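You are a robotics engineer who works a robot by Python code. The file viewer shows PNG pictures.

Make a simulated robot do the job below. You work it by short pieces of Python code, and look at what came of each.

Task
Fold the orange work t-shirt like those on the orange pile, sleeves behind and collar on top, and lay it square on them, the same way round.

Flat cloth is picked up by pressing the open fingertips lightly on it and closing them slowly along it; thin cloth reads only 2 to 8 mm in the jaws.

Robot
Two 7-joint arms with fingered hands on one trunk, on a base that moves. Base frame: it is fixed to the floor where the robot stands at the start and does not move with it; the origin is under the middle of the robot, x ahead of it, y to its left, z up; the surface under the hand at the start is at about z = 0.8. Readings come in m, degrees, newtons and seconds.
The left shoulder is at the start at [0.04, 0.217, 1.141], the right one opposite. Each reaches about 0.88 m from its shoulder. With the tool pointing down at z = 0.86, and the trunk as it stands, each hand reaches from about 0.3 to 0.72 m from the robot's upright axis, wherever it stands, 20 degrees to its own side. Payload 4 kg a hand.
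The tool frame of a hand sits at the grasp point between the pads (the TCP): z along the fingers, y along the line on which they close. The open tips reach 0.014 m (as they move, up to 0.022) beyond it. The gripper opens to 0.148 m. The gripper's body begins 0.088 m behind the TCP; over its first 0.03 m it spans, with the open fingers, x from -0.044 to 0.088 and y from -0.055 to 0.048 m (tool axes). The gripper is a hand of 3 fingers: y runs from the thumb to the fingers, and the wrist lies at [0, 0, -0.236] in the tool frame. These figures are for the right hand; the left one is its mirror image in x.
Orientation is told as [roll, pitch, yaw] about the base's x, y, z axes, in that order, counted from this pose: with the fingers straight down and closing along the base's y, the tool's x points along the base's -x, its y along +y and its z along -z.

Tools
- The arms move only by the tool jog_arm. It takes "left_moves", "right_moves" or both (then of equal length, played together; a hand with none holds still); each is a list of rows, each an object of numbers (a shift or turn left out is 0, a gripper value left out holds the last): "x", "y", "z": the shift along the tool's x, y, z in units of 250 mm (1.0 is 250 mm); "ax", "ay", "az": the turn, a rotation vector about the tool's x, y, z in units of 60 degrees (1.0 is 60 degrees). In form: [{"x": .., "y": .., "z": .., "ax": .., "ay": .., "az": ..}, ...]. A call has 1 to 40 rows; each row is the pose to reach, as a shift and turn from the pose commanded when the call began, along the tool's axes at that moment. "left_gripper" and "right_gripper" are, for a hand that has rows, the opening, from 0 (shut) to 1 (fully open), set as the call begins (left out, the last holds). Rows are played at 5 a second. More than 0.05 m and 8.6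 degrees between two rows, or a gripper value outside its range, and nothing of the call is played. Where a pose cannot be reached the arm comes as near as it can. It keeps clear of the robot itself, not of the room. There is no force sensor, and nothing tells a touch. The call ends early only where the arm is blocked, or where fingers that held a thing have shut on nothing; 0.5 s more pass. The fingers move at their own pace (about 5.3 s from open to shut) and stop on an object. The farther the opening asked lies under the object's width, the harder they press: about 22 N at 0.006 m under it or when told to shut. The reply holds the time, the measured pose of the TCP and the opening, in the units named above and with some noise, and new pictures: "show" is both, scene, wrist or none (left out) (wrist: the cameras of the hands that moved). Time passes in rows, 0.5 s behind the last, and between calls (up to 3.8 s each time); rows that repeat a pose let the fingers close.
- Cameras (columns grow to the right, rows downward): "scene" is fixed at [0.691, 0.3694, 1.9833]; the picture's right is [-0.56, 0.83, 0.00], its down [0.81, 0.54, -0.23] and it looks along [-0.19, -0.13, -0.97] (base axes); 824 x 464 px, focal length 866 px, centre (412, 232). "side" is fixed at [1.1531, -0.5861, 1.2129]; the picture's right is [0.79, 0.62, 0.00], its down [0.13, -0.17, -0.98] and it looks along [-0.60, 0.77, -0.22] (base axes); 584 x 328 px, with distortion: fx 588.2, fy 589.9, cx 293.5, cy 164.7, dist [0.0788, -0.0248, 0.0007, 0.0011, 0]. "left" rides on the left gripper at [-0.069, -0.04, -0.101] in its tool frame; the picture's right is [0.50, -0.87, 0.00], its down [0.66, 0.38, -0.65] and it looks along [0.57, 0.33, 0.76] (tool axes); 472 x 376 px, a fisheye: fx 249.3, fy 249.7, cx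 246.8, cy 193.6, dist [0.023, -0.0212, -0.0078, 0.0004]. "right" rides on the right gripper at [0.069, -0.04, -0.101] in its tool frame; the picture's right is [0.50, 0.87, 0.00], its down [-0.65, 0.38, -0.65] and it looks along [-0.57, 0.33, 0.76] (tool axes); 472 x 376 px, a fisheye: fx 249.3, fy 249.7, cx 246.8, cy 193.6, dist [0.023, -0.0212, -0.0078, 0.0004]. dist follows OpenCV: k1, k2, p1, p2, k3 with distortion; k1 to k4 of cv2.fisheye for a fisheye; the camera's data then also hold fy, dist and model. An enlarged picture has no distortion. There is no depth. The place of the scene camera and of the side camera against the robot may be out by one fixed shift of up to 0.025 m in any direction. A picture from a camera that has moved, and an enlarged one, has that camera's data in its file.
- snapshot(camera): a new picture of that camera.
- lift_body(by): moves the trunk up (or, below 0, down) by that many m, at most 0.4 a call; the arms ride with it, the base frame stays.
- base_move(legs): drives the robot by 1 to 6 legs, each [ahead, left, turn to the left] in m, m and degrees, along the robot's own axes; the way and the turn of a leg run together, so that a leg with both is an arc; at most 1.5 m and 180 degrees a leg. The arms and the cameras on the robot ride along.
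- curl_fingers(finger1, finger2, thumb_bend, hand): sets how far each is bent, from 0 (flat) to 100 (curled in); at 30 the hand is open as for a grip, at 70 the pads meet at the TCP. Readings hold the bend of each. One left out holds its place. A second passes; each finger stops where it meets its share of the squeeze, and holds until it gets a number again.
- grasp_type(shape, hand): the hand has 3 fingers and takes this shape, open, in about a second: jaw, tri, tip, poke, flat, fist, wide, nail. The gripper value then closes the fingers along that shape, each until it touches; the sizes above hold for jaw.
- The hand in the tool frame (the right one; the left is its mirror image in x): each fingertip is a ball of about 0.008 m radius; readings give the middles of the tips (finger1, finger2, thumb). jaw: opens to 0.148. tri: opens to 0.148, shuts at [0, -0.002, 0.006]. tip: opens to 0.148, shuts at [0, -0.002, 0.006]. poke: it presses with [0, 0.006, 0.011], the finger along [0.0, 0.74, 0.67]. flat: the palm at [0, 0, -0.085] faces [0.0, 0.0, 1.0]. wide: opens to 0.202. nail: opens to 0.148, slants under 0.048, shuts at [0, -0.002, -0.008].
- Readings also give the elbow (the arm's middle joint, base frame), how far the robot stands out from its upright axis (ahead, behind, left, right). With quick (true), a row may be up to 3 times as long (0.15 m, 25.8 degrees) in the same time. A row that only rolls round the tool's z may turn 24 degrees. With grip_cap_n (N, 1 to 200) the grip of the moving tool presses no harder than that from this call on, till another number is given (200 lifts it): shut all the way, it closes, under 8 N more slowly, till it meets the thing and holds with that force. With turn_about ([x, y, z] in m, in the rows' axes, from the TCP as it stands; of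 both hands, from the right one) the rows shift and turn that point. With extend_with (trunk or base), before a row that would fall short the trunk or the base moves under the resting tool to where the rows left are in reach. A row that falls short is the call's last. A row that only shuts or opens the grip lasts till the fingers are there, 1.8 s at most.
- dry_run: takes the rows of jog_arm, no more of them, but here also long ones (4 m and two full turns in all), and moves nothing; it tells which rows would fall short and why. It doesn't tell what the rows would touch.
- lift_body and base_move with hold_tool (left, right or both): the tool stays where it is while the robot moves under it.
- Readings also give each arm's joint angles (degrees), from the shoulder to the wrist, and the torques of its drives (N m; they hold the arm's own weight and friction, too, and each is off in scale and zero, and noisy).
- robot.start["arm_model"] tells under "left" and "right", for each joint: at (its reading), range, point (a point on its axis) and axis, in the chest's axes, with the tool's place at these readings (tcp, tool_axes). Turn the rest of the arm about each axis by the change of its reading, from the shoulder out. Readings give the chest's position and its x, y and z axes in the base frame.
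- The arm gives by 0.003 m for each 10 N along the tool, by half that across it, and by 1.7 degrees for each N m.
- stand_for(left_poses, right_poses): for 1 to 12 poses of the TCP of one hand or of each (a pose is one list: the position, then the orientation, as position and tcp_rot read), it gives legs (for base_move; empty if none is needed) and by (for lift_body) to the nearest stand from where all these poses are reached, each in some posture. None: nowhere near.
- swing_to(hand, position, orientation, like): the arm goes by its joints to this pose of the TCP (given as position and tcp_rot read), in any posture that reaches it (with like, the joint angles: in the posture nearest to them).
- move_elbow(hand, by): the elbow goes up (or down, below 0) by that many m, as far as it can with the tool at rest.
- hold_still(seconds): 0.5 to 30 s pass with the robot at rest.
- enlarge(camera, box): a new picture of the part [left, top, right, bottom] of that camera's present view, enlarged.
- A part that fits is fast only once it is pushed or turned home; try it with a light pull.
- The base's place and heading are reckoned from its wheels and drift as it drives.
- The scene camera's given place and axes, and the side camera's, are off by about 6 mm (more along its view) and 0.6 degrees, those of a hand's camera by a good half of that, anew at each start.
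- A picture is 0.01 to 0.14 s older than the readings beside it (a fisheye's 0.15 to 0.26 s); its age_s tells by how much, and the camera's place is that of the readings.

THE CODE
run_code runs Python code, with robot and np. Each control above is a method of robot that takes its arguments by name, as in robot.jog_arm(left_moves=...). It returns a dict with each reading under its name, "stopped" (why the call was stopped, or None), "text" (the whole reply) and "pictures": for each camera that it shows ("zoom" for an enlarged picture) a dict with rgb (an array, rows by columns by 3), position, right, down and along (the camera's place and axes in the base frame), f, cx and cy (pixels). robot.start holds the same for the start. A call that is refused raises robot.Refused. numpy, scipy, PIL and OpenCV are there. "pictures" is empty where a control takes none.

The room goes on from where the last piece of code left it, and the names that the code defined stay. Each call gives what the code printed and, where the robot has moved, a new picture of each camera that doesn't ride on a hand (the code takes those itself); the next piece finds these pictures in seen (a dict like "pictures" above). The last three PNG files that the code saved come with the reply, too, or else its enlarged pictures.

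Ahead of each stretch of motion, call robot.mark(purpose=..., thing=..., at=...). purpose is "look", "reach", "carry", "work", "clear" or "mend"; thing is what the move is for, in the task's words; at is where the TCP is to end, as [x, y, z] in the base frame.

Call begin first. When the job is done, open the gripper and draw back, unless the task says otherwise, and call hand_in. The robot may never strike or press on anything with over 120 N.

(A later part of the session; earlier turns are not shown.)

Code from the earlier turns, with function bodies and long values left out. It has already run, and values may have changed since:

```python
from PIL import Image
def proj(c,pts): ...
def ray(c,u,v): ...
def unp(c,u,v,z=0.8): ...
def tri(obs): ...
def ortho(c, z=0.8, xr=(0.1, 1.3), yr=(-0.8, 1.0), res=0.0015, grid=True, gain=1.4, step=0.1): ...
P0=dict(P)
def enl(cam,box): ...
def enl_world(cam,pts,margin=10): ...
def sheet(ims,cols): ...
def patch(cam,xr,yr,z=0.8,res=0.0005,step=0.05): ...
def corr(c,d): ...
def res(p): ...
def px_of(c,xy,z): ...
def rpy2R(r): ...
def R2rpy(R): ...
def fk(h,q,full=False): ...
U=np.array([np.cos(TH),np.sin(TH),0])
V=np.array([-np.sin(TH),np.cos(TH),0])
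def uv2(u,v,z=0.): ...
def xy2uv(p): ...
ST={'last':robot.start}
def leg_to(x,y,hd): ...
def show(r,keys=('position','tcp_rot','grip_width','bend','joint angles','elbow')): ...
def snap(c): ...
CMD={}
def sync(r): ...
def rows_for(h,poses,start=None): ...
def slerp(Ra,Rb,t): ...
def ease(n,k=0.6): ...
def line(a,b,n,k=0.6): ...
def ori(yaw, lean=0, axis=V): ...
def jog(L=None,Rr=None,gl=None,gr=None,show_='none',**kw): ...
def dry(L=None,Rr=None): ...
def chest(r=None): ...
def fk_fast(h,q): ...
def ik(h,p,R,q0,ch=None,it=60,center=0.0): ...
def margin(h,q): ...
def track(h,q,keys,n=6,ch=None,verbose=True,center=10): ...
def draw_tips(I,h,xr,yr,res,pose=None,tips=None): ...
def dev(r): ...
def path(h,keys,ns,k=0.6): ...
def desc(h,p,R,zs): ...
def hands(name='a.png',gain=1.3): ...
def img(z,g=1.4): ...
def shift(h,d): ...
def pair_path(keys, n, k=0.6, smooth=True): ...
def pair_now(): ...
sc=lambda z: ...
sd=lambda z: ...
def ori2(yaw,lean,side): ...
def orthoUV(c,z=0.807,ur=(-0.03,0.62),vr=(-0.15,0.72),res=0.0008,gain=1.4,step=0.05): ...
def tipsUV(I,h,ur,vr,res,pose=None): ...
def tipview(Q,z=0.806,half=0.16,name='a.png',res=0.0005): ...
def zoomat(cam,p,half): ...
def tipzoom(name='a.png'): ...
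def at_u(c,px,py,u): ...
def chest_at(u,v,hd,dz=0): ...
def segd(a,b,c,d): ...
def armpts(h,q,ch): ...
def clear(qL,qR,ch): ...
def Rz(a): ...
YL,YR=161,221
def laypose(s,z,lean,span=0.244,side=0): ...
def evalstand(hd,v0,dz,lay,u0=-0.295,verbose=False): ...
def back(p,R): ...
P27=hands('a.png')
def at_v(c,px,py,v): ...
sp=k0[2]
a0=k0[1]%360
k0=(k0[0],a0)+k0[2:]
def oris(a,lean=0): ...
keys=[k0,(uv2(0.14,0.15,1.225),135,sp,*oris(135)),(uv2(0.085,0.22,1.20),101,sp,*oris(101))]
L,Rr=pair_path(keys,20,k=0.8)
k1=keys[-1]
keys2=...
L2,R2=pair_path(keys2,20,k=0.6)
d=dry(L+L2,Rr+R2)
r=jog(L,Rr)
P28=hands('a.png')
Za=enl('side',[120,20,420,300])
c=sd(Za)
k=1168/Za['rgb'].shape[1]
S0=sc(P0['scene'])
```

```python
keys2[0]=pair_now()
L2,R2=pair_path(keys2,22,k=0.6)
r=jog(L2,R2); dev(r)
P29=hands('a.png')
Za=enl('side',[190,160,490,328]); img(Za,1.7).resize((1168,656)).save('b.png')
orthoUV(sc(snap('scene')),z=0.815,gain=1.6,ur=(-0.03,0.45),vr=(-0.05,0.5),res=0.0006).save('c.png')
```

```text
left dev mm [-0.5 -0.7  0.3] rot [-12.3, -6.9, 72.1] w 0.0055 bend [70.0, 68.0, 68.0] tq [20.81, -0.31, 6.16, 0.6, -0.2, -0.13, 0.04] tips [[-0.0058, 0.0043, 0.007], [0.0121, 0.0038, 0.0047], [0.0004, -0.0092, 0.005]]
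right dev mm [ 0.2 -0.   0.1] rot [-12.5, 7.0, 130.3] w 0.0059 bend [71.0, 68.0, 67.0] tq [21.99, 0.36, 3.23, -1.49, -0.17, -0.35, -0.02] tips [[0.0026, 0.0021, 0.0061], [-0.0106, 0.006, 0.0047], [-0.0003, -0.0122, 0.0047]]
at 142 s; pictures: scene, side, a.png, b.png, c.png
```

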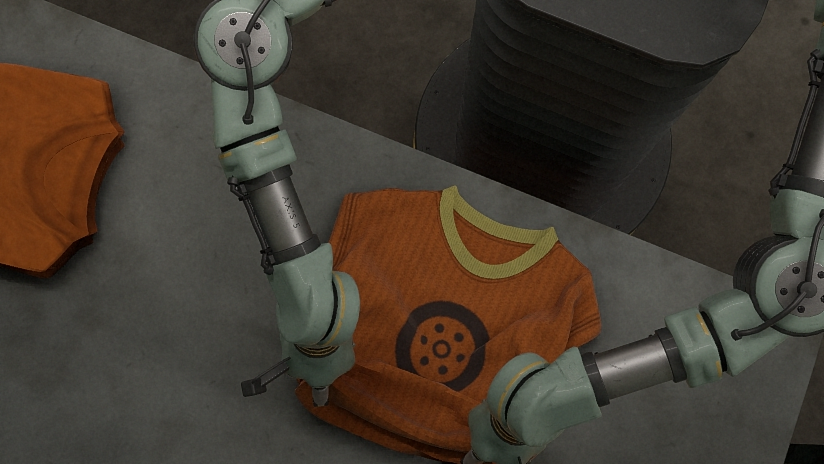

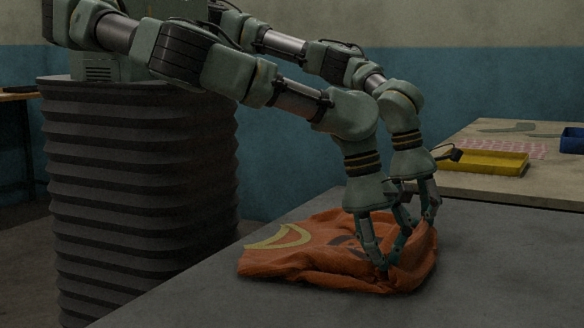

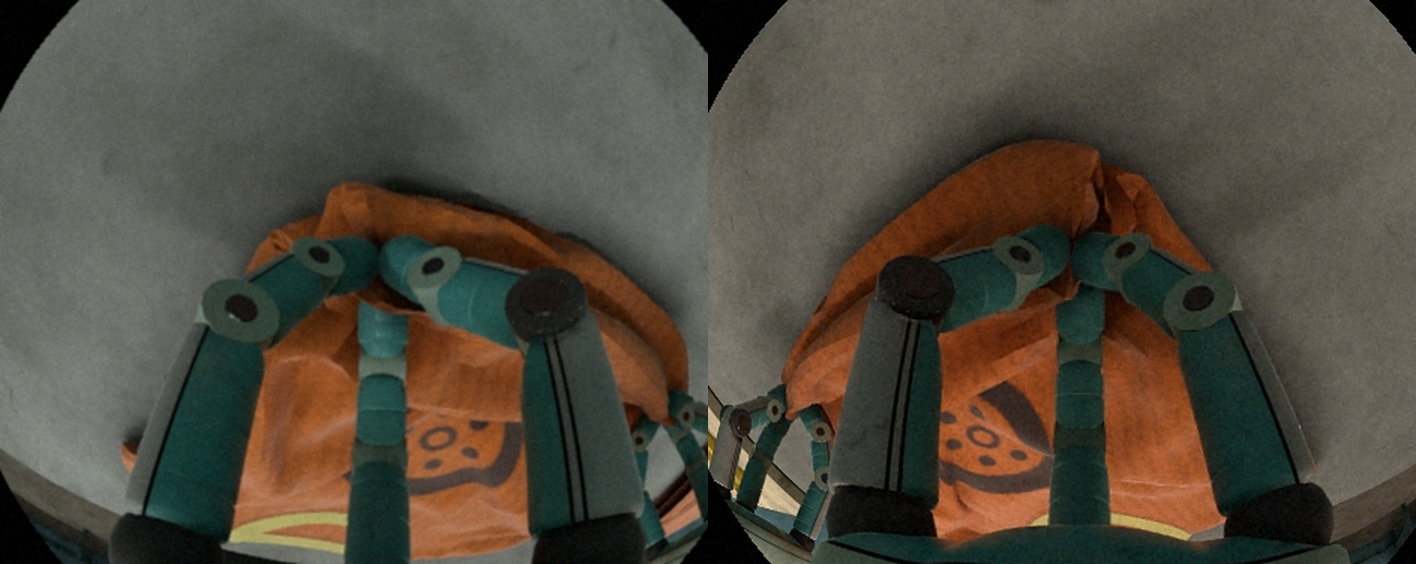

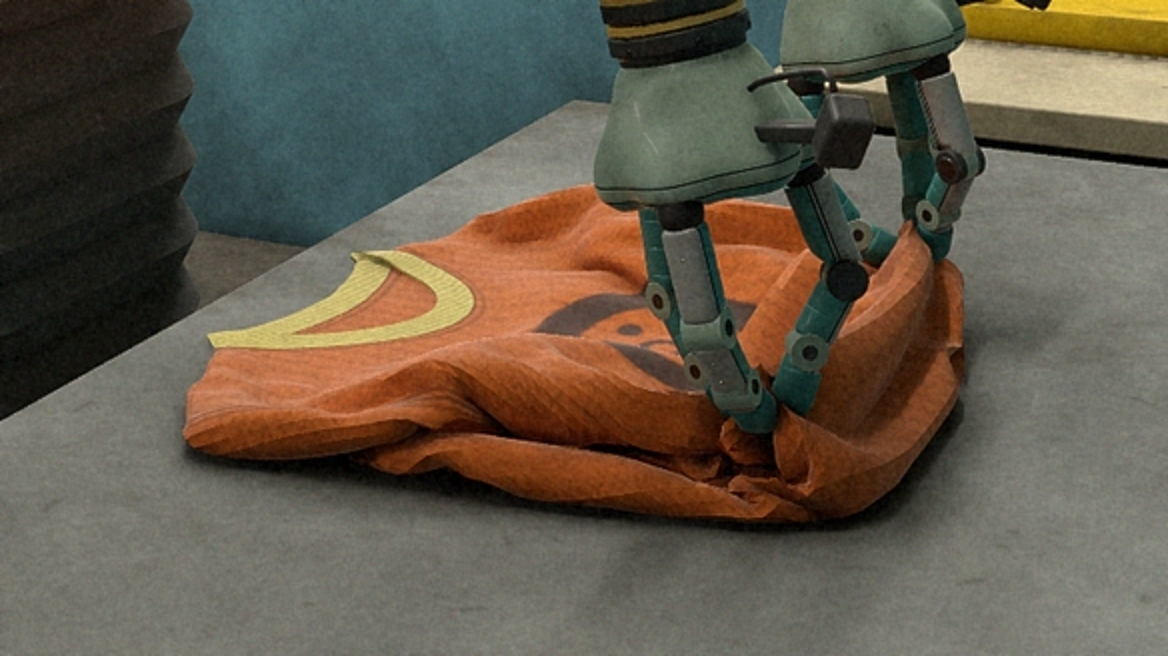

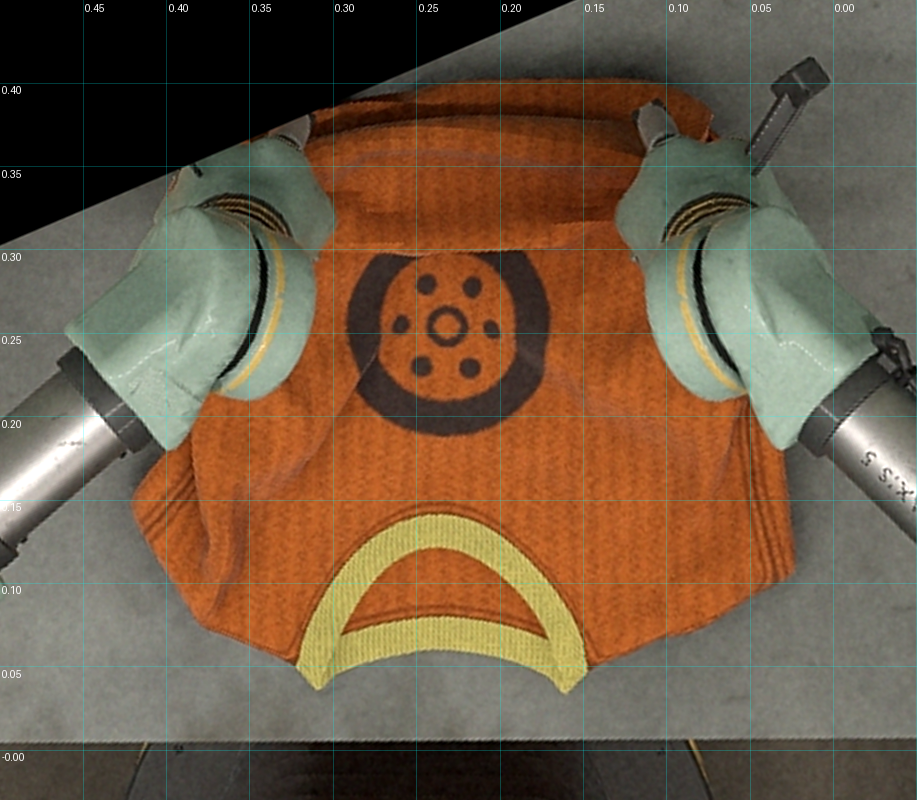

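```python
k0=pair_now(); sp=k0[2]
k1=(k0[0]+np.array([0,0,0.008]),101,sp+0.022,k0[3],k0[4])
L,Rr=pair_path([k0,k1],6,k=0.0)
aL,aR=L[-1],Rr[-1]
upL=(aL[0]+np.array([0,0,0.05])-0.015*U,aL[1]); upR=(aR[0]+np.array([0,0,0.05])-0.015*U,aR[1])
L+=line(aL,upL,3,0.0); Rr+=line(aR,upR,3,0.0)
GL=(uv2(0.08,0.378,0.885),ori(175)); GR=(uv2(0.17,0.08,0.93),ori(41))
n=17
L+=[(p+np.array([0,0,0.02*np.sin(np.pi*t)]),R) for (p,R),t in zip(line(upL,GL,n,0.3),ease(n))]; Rr+=line(upR,GR,n,0.3)
d=dry(L,Rr);print(d['text'][:300]); assert 'would fall short' not in d['text']
robot.mark(purpose='mend',thing='orange work t-shirt, take the fold line at the shoulder',at=[float(x) for x in uv2(0.08,0.378,0.815)])
r=jog(L,Rr,gl=0.35,gr=0.35); dev(r); print(r['left_joint angles'],r['right_joint angles'])
P30=hands('a.png')
ur=(-0.02,0.26);vr=(0.26,0.50)
sheet([tipsUV(orthoUV(P30['left'],z=0.81,ur=ur,vr=vr,res=0.0004),'left',ur,vr,0.0004),orthoUV(P30['right'],z=0.81,ur=ur,vr=vr,res=0.0004)],2).save('b.png')
img(enl('side',[260,175,400,260]),1.8).resize((1168,656)).save('c.png')
```

```text
every row is in reach
left fingertips at the last pose, as now bent (base frame): [[0.355, 0.451, 0.878], [0.374, 0.449, 0.88], [0.362, 0.464, 0.88]]
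right fingertips at the last pose, as now bent (base frame): [[0.504, 0.179, 0.922], [0.511, 0.191, 0.924], [0.515, 0.171, 0.924]]
left dev mm [-0.8 -1.1 -0.2] rot [-0.1, 0.1, 174.8] w 0.0519 bend [56.0, 56.0, 56.0] tq [15.59, 1.29, 6.54, 1.42, 0.08, 0.09, 0.02] tips [[-0.0303, 0.0171, 0.0064], [0.0295, 0.017, 0.006], [0.0, -0.0337, 0.0065]]
right dev mm [ 0.  -0.3 -0.3] rot [-0.3, -0.2, 40.8] w 0.0523 bend [56.0, 56.0, 56.0] tq [17.78, 1.24, 4.29, 0.37, 0.26, 0.0, 0.02] tips [[0.0282, 0.0172, 0.006], [-0.0302, 0.0173, 0.0064], [-0.0009, -0.0339, 0.0063]]
[64.8, 34.0, -83.1, 122.8, -150.8, 116.5, 121.7] [84.6, 38.9, -96.7, 107.6, -127.5, 98.1, 99.6]
at 147 s; pictures: scene, side, a.png, b.png, c.png
```

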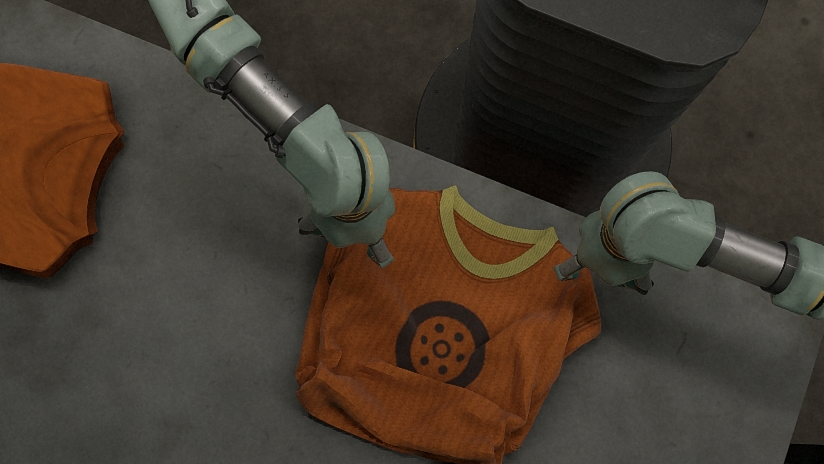

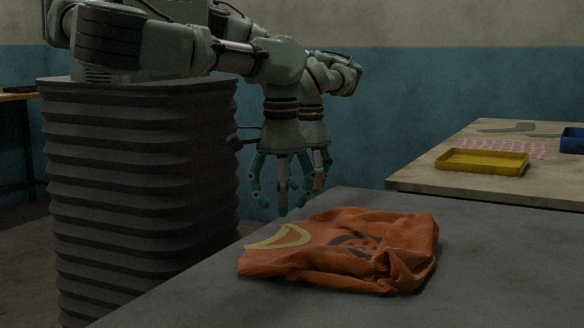

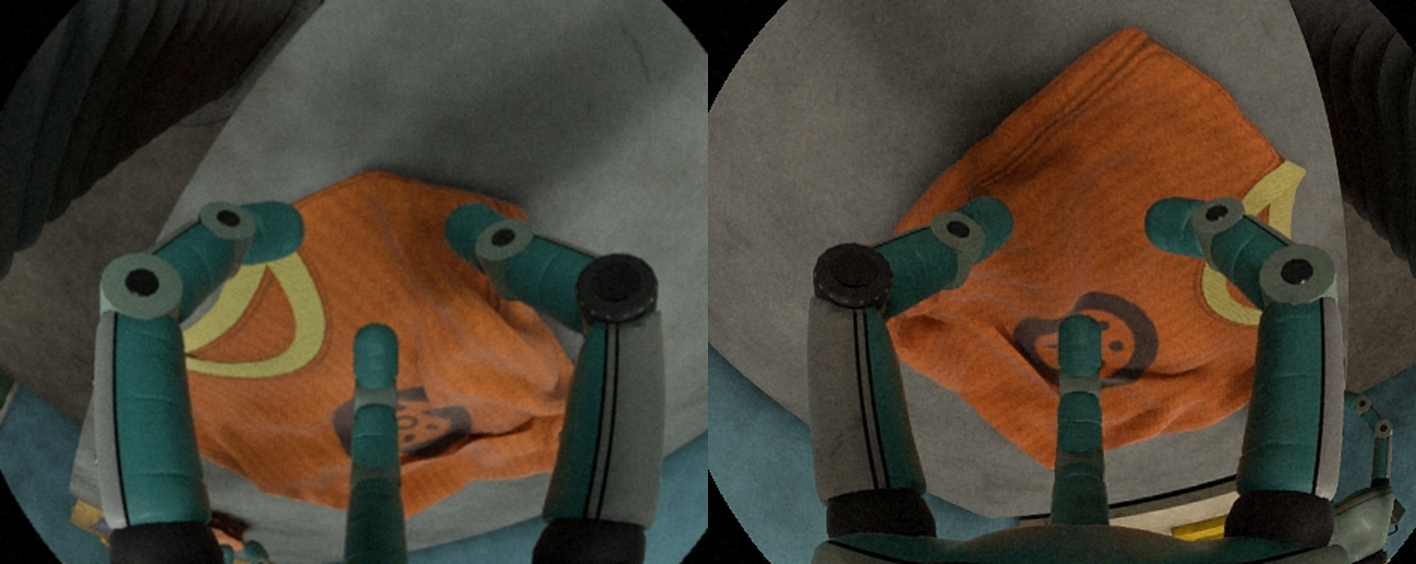

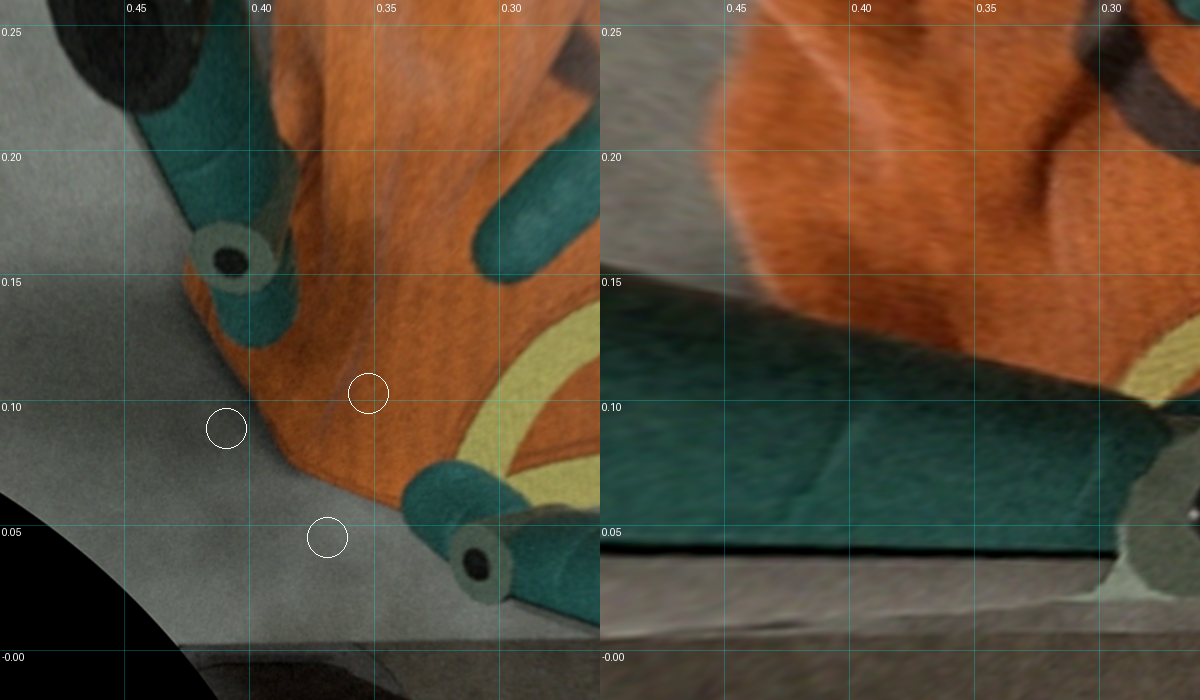

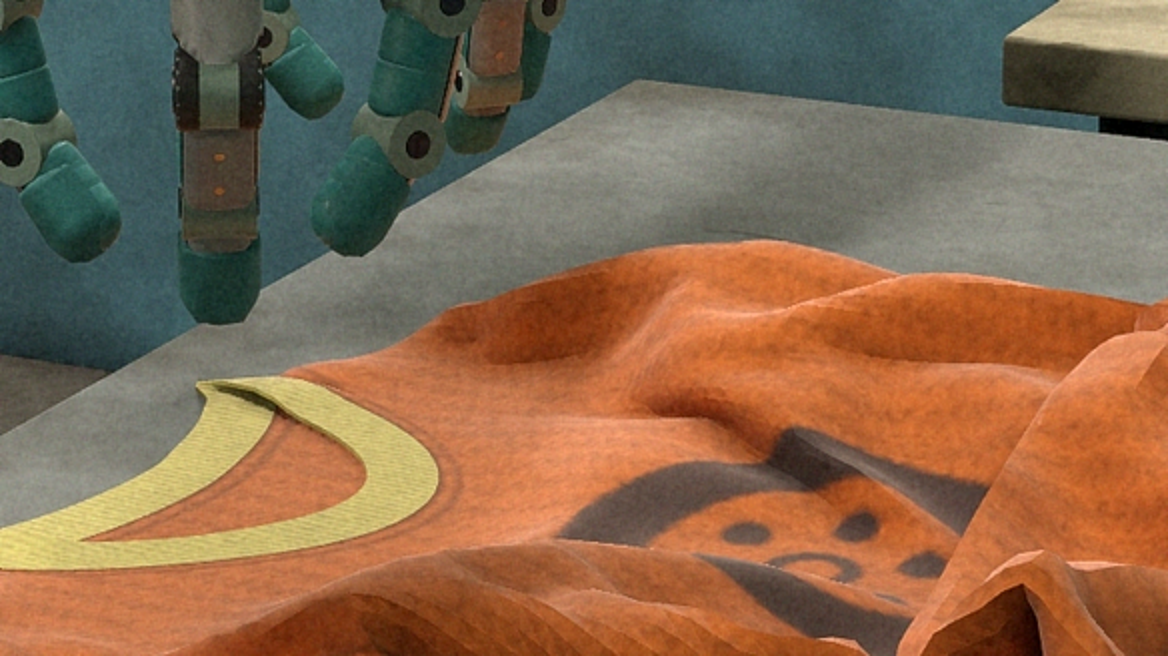

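```python
img(enl('left',[170,80,380,190]),1.9).resize((1000,1000),Image.LANCZOS).crop((0,150,1000,850)).save('a.png')
img(enl('scene',[510,200,640,370]),2.0).resize((1236,696)).save('b.png')
ur=(-0.0,0.26);vr=(-0.02,0.22)
orthoUV(enl('right',[190,5,420,190]),z=0.81,ur=ur,vr=vr,res=0.0003,gain=1.6).save('c.png')
```

```text
at 147 s; pictures: a.png, b.png, c.png
```

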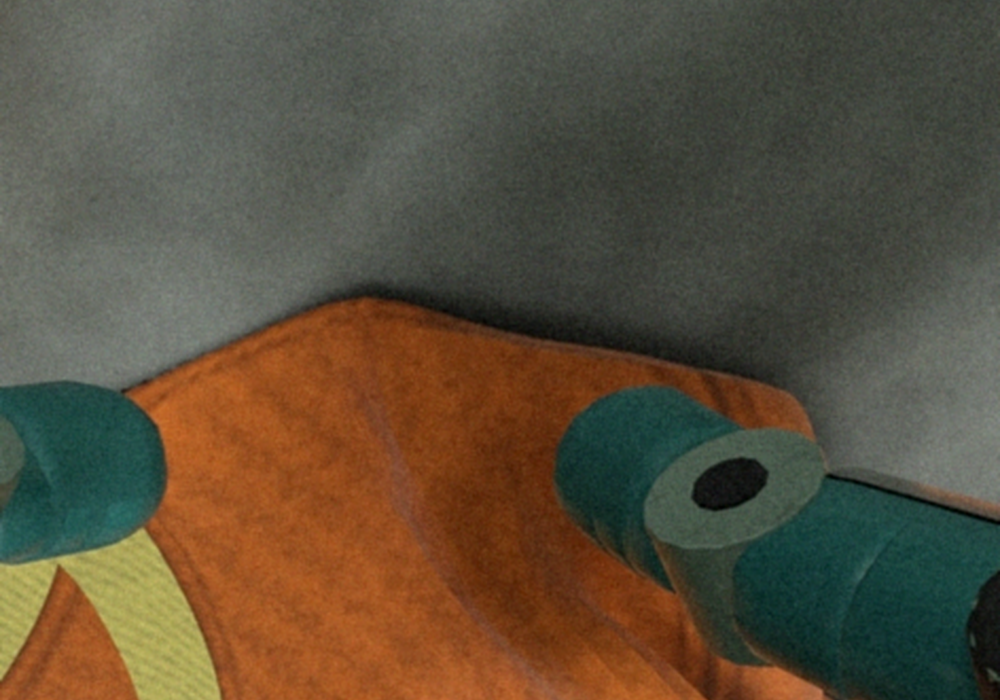

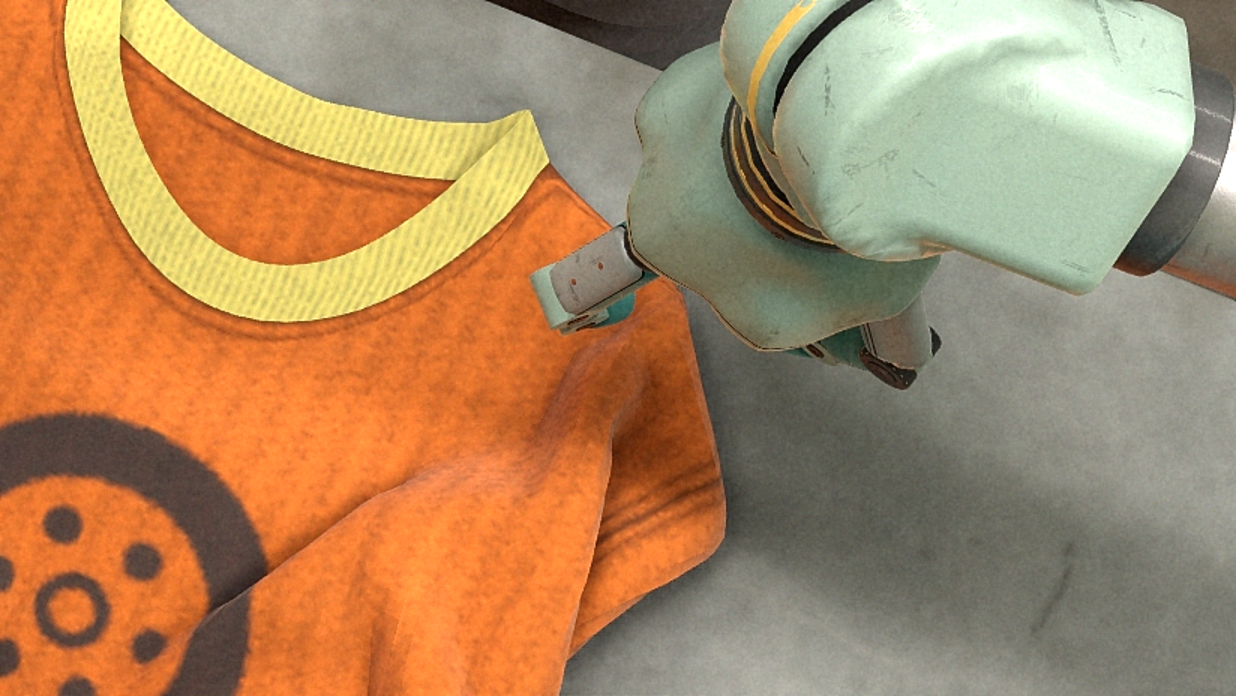

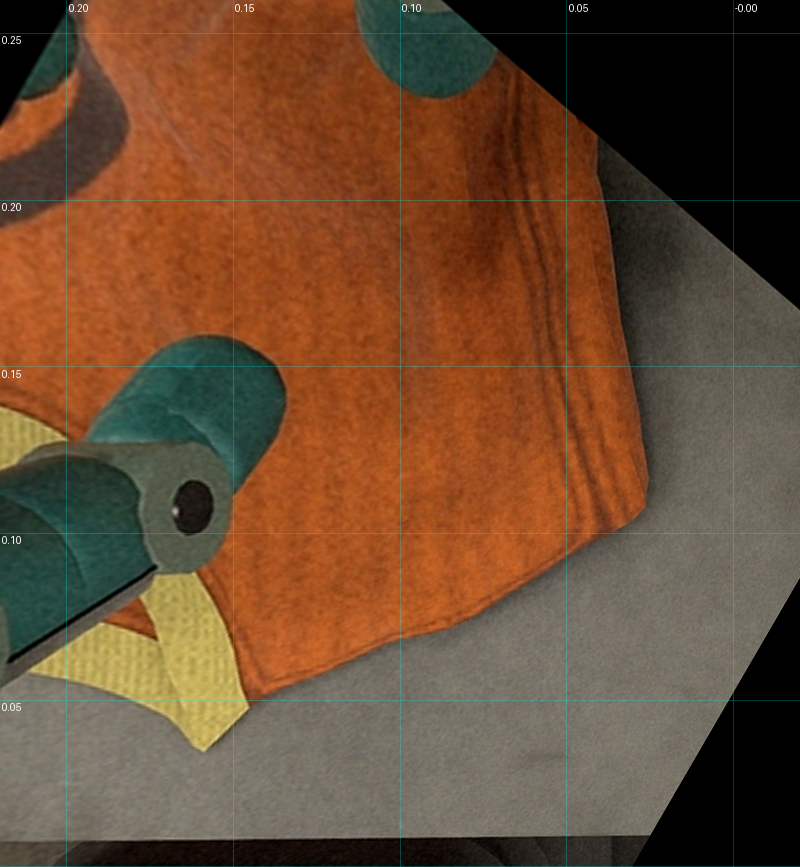

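```python
a=CMD['left']; b=(uv2(0.0775,0.3685,0.84),ori(131.5))
L=line(a,b,7,0.2)+[(uv2(0.0775,0.3685,z),ori(131.5)) for z in (0.829,0.821,0.817,0.8143)]
d=dry(L); assert 'would fall short' not in d['text']
r=jog(L); dev(r)
Pq=snap('left')
if r['left_position'][2]-CMD['left'][0][2]>0.0008:
    dd=np.cos(np.radians(-29.5))*U+np.sin(np.radians(-29.5))*V
    L=line(CMD['left'],shift('left',0.012*dd),8,0); L+=[L[-1]]*3
    r=jog(L,gl=0.0); dev(r)
sheet([img(Pq).resize((708,564)),img(snap('left')).resize((708,564))],2).save('a.png'); tipzoom('b.png')
```

```text
left dev mm [-0.5 -1.5  2. ] rot [-0.2, 0.2, 131.4] w 0.0519 bend [56.0, 56.0, 56.0] tq [13.44, 2.07, 5.61, 2.2, 0.02, 0.1, 0.14] tips [[-0.0303, 0.0171, 0.0064], [0.0293, 0.0161, 0.0063], [0.0, -0.0337, 0.0065]]
right dev mm [-0.2 -0.3 -0.2] rot [-0.3, -0.2, 40.9] w 0.0523 bend [56.0, 56.0, 56.0] tq [18.38, 0.98, 3.78, 0.14, 0.16, -0.02, -0.02] tips [[0.0282, 0.0172, 0.006], [-0.0302, 0.0173, 0.0064], [-0.0009, -0.0339, 0.0063]]
left dev mm [ 0.5 -0.9  2. ] rot [-0.3, 0.3, 131.5] w 0.0023 bend [69.0, 68.0, 70.0] tq [13.59, 1.05, 4.91, 1.75, 0.16, 0.13, 0.03] tips [[-0.008, 0.0054, 0.006], [0.0089, 0.0073, 0.0052], [-0.0007, -0.0075, 0.0066]]
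right dev mm [ 0.  -0.4 -0.3] rot [-0.3, -0.2, 40.9] w 0.0523 bend [56.0, 56.0, 56.0] tq [18.65, 1.59, 4.02, 0.8, 0.12, -0.02, 0.05] tips [[0.0282, 0.0172, 0.006], [-0.0302, 0.0173, 0.0064], [-0.0009, -0.0339, 0.0063]]
at 153 s; pictures: scene, side, a.png, b.png
```

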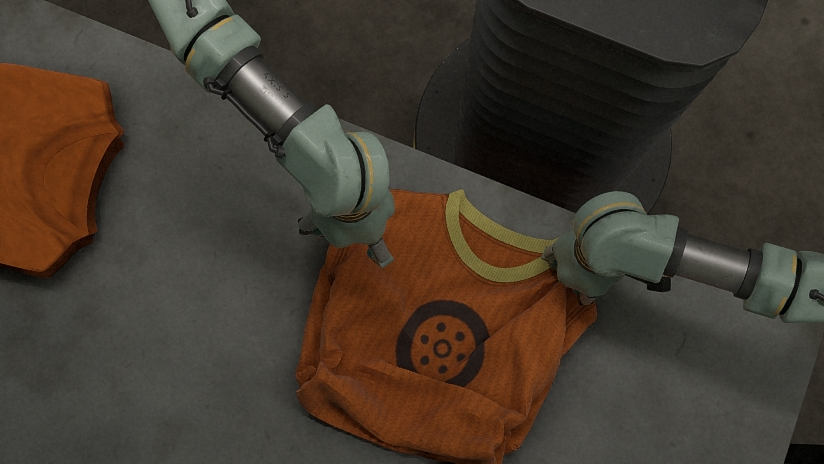

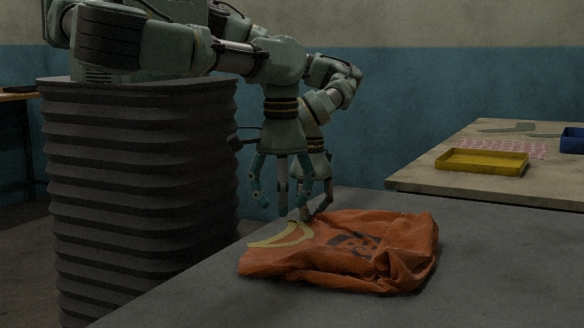

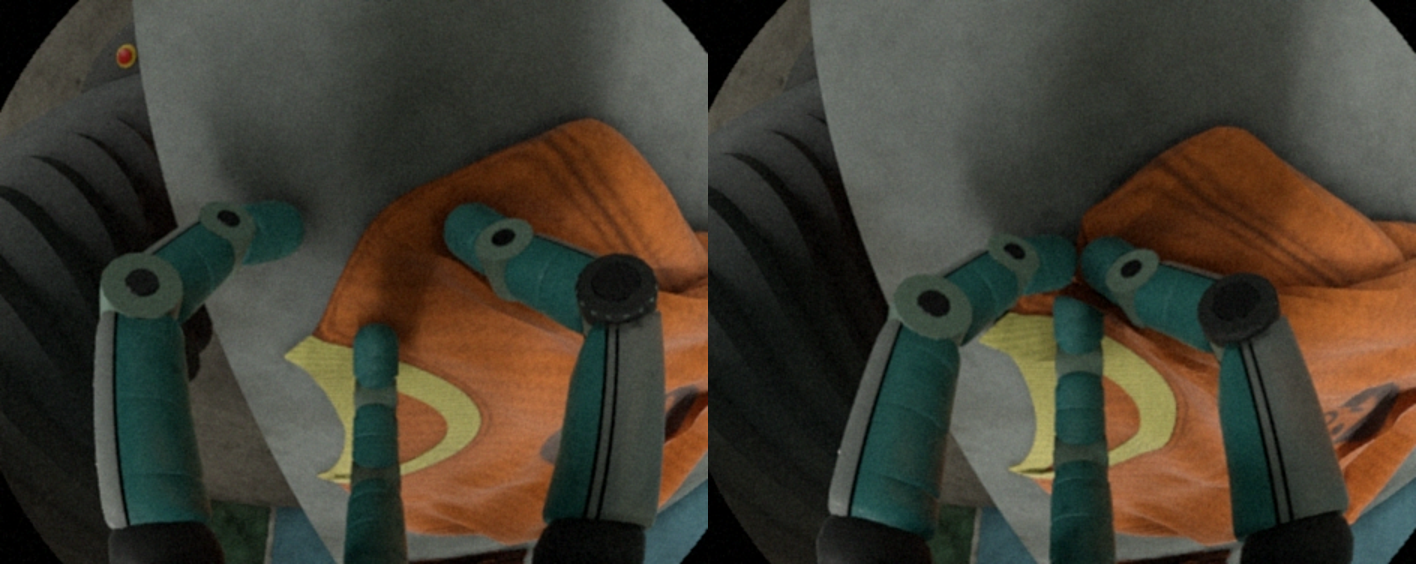

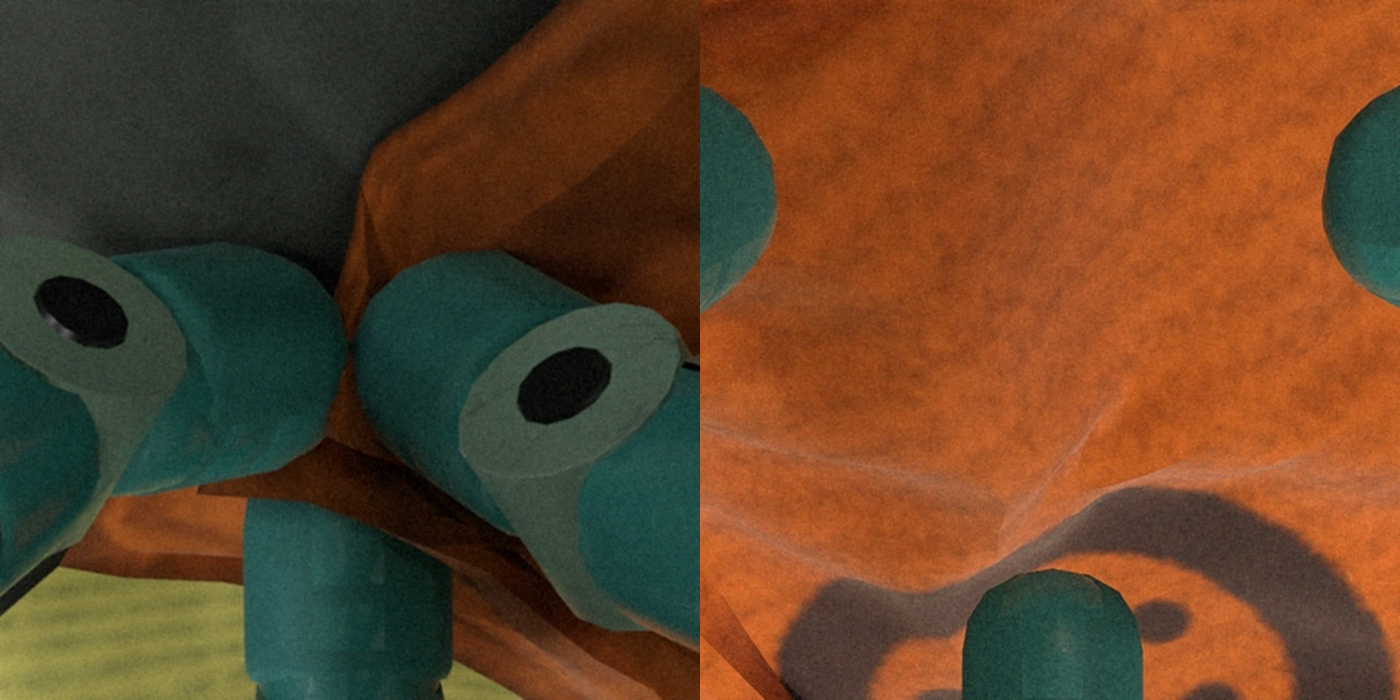

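```python
from scipy.interpolate import CubicSpline
def spline(keys,n,k=0.6):
    C=np.array([q[0] for q in keys]); s=np.r_[0,np.cumsum(np.maximum(np.linalg.norm(np.diff(C,axis=0),axis=1),1e-3))]; s/=s[-1]
    f=CubicSpline(s,C,bc_type='natural'); out=[]
    for t in np.clip(ease(n,k),0,1):
        i=min(np.searchsorted(s,t,side='right')-1,len(s)-2); out.append((f(t),slerp(keys[i][1],keys[i+1][1],(t-s[i])/(s[i+1]-s[i]))))
    return out
L=spline([CMD['left'],(uv2(0.13,0.375,0.94),ori(130)),(uv2(0.25,0.40,1.07),ori(122,6)),(uv2(0.39,0.44,1.125),ori(110,18))],22)
Rr=line(CMD['right'],(uv2(0.085,0.17,0.97),ori(41)),22)
d=dry(L,Rr);print(d['text'][:300]); assert 'would fall short' not in d['text']
robot.mark(purpose='mend',thing='orange work t-shirt, uncover the hem corner',at=[float(x) for x in L[-1][0]])
r=jog(L,Rr); dev(r)
P31=hands('a.png')
img(enl('side',[220,40,520,320]),1.8).resize((1168,656)).save('b.png')
orthoUV(sc(snap('scene')),z=0.815,gain=1.6,ur=(-0.0,0.45),vr=(0.0,0.55),res=0.0006).save('c.png')
```

```text
every row is in reach
left fingertips at the last pose, as now bent (base frame): [[0.647, 0.581, 1.118], [0.651, 0.564, 1.119], [0.662, 0.578, 1.122]]
right fingertips at the last pose, as now bent (base frame): [[0.373, 0.246, 0.963], [0.418, 0.284, 0.963], [0.429, 0.226, 0.963]]
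left dev mm [-0.8 -0.5  0.4] rot [-18.2, 2.9, 109.6] w 0.0023 bend [69.0, 68.0, 70.0] tq [21.7, 0.13, 6.93, -0.55, -0.33, -0.26, 0.09] tips [[-0.0067, 0.0056, 0.0058], [0.0092, 0.0067, 0.0055], [-0.0007, -0.0075, 0.0066]]
right dev mm [-0.   0.1 -0.2] rot [-0.3, -0.2, 40.9] w 0.0523 bend [56.0, 56.0, 56.0] tq [17.8, -0.09, 4.19, 0.05, 0.19, -0.03, -0.05] tips [[0.0282, 0.0172, 0.006], [-0.0302, 0.0173, 0.0064], [-0.0009, -0.0339, 0.0063]]
at 160 s; pictures: scene, side, a.png, b.png, c.png
```

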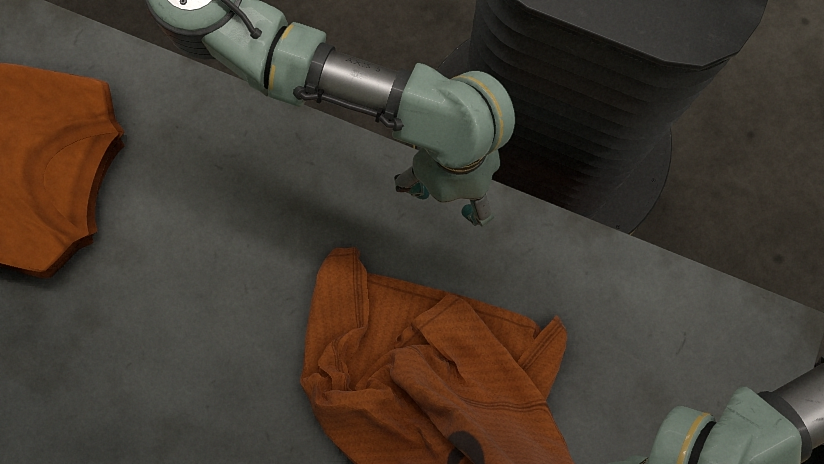

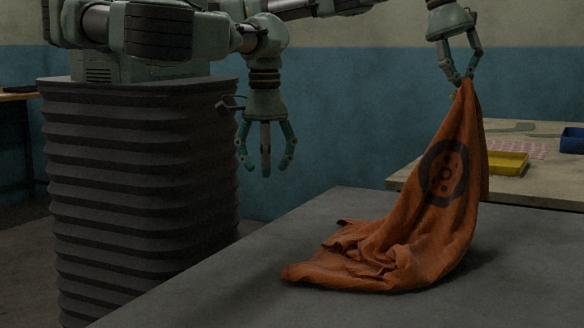

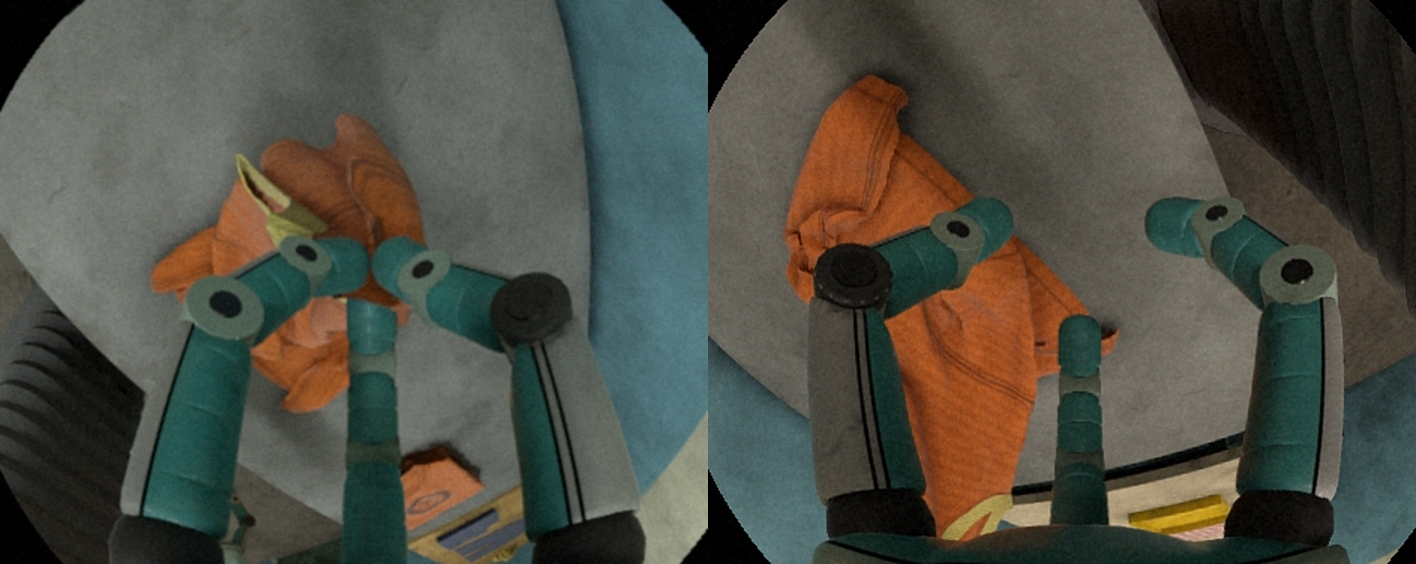

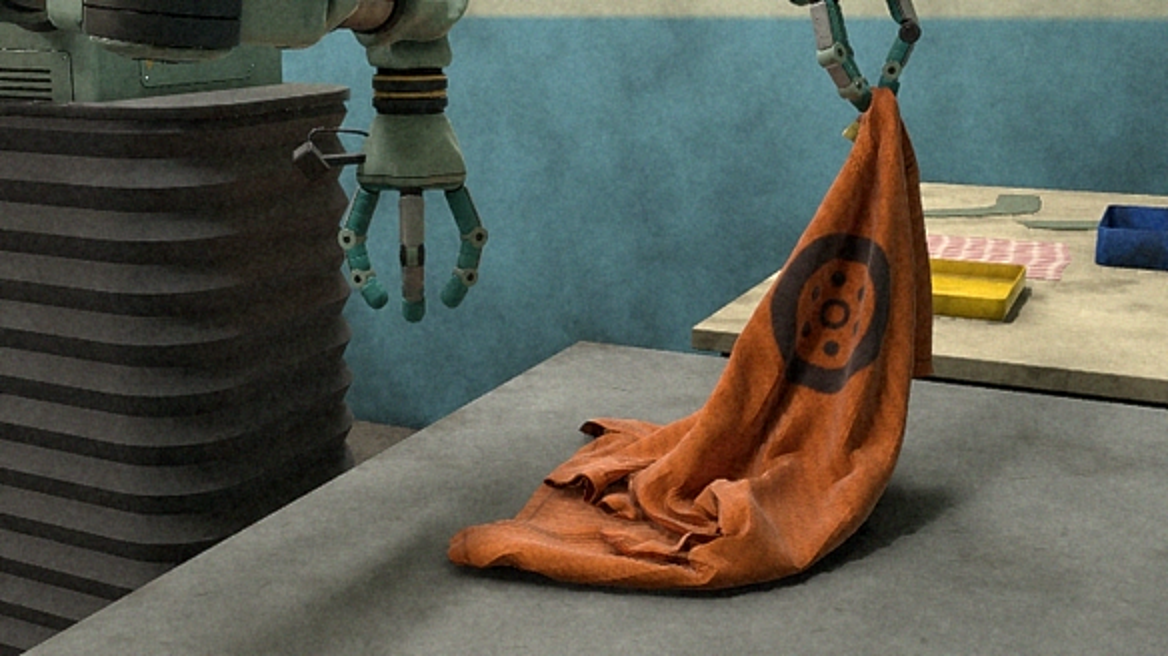

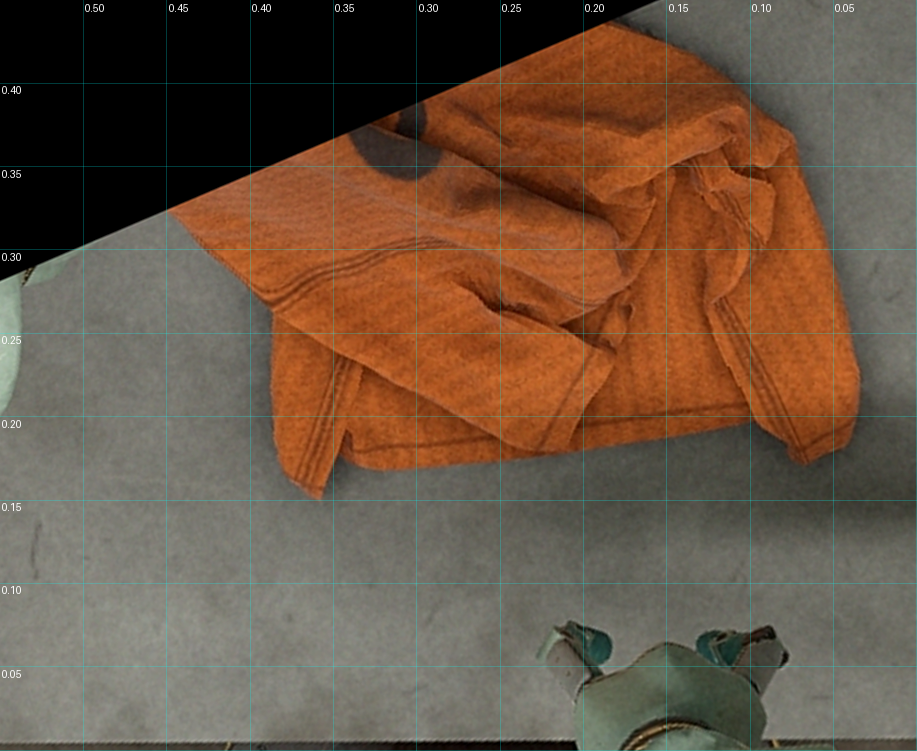

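```python
Rr=spline([CMD['right'],(uv2(0.115,0.29,0.94),ori(41)),(uv2(0.15,0.36,0.885),ori(41))],11)
d=dry(None,Rr);print(d['text'][:300]); assert 'would fall short' not in d['text']
Zs1=enl('scene',[490,280,610,390]); Zs2=enl('side',[300,195,390,250])
robot.mark(purpose='mend',thing='orange work t-shirt, hem corner of the flap',at=[float(x) for x in uv2(0.155,0.36,0.825)])
r=jog(None,Rr); dev(r); print(r['right_joint angles'])
P32={'right':snap('right')}
Zr1=enl('right',[170,100,330,270])
sheet([img(Zs1,1.8),img(Zs2,1.8).resize((824,464))],1).save('a.png')
img(Zr1,1.7).resize((900,900),Image.LANCZOS).save('b.png')
ur=(0.08,0.30);vr=(0.25,0.47)
sheet([tipsUV(orthoUV(Zr1,z=0.815,ur=ur,vr=vr,res=0.00035),'right',ur,vr,0.00035),orthoUV(sc(Zs1),z=0.815,ur=ur,vr=vr,res=0.00035,gain=1.7)],2).save('c.png')
```

```text
every row is in reach
right fingertips at the last pose, as now bent (base frame): [[0.401, 0.444, 0.878], [0.446, 0.483, 0.878], [0.457, 0.425, 0.878]]
left dev mm [-1.3  0.3  0.1] rot [-18.2, 3.0, 109.6] w 0.0023 bend [69.0, 68.0, 70.0] tq [22.09, -0.13, 6.55, -0.37, -0.26, -0.27, 0.04] tips [[-0.0067, 0.0056, 0.0058], [0.0092, 0.0067, 0.0055], [-0.0007, -0.0075, 0.0066]]
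right dev mm [-0.1  0.6 -0.4] rot [-0.3, -0.2, 40.9] w 0.0523 bend [56.0, 56.0, 56.0] tq [19.54, -1.59, 4.03, 1.11, 0.27, -0.07, -0.1] tips [[0.0282, 0.0172, 0.006], [-0.0302, 0.0173, 0.0064], [-0.0009, -0.0339, 0.0063]]
[77.7, -3.0, -96.0, 81.3, -132.7, 100.0, 114.8]
at 163 s; pictures: scene, side, a.png, b.png, c.png
```

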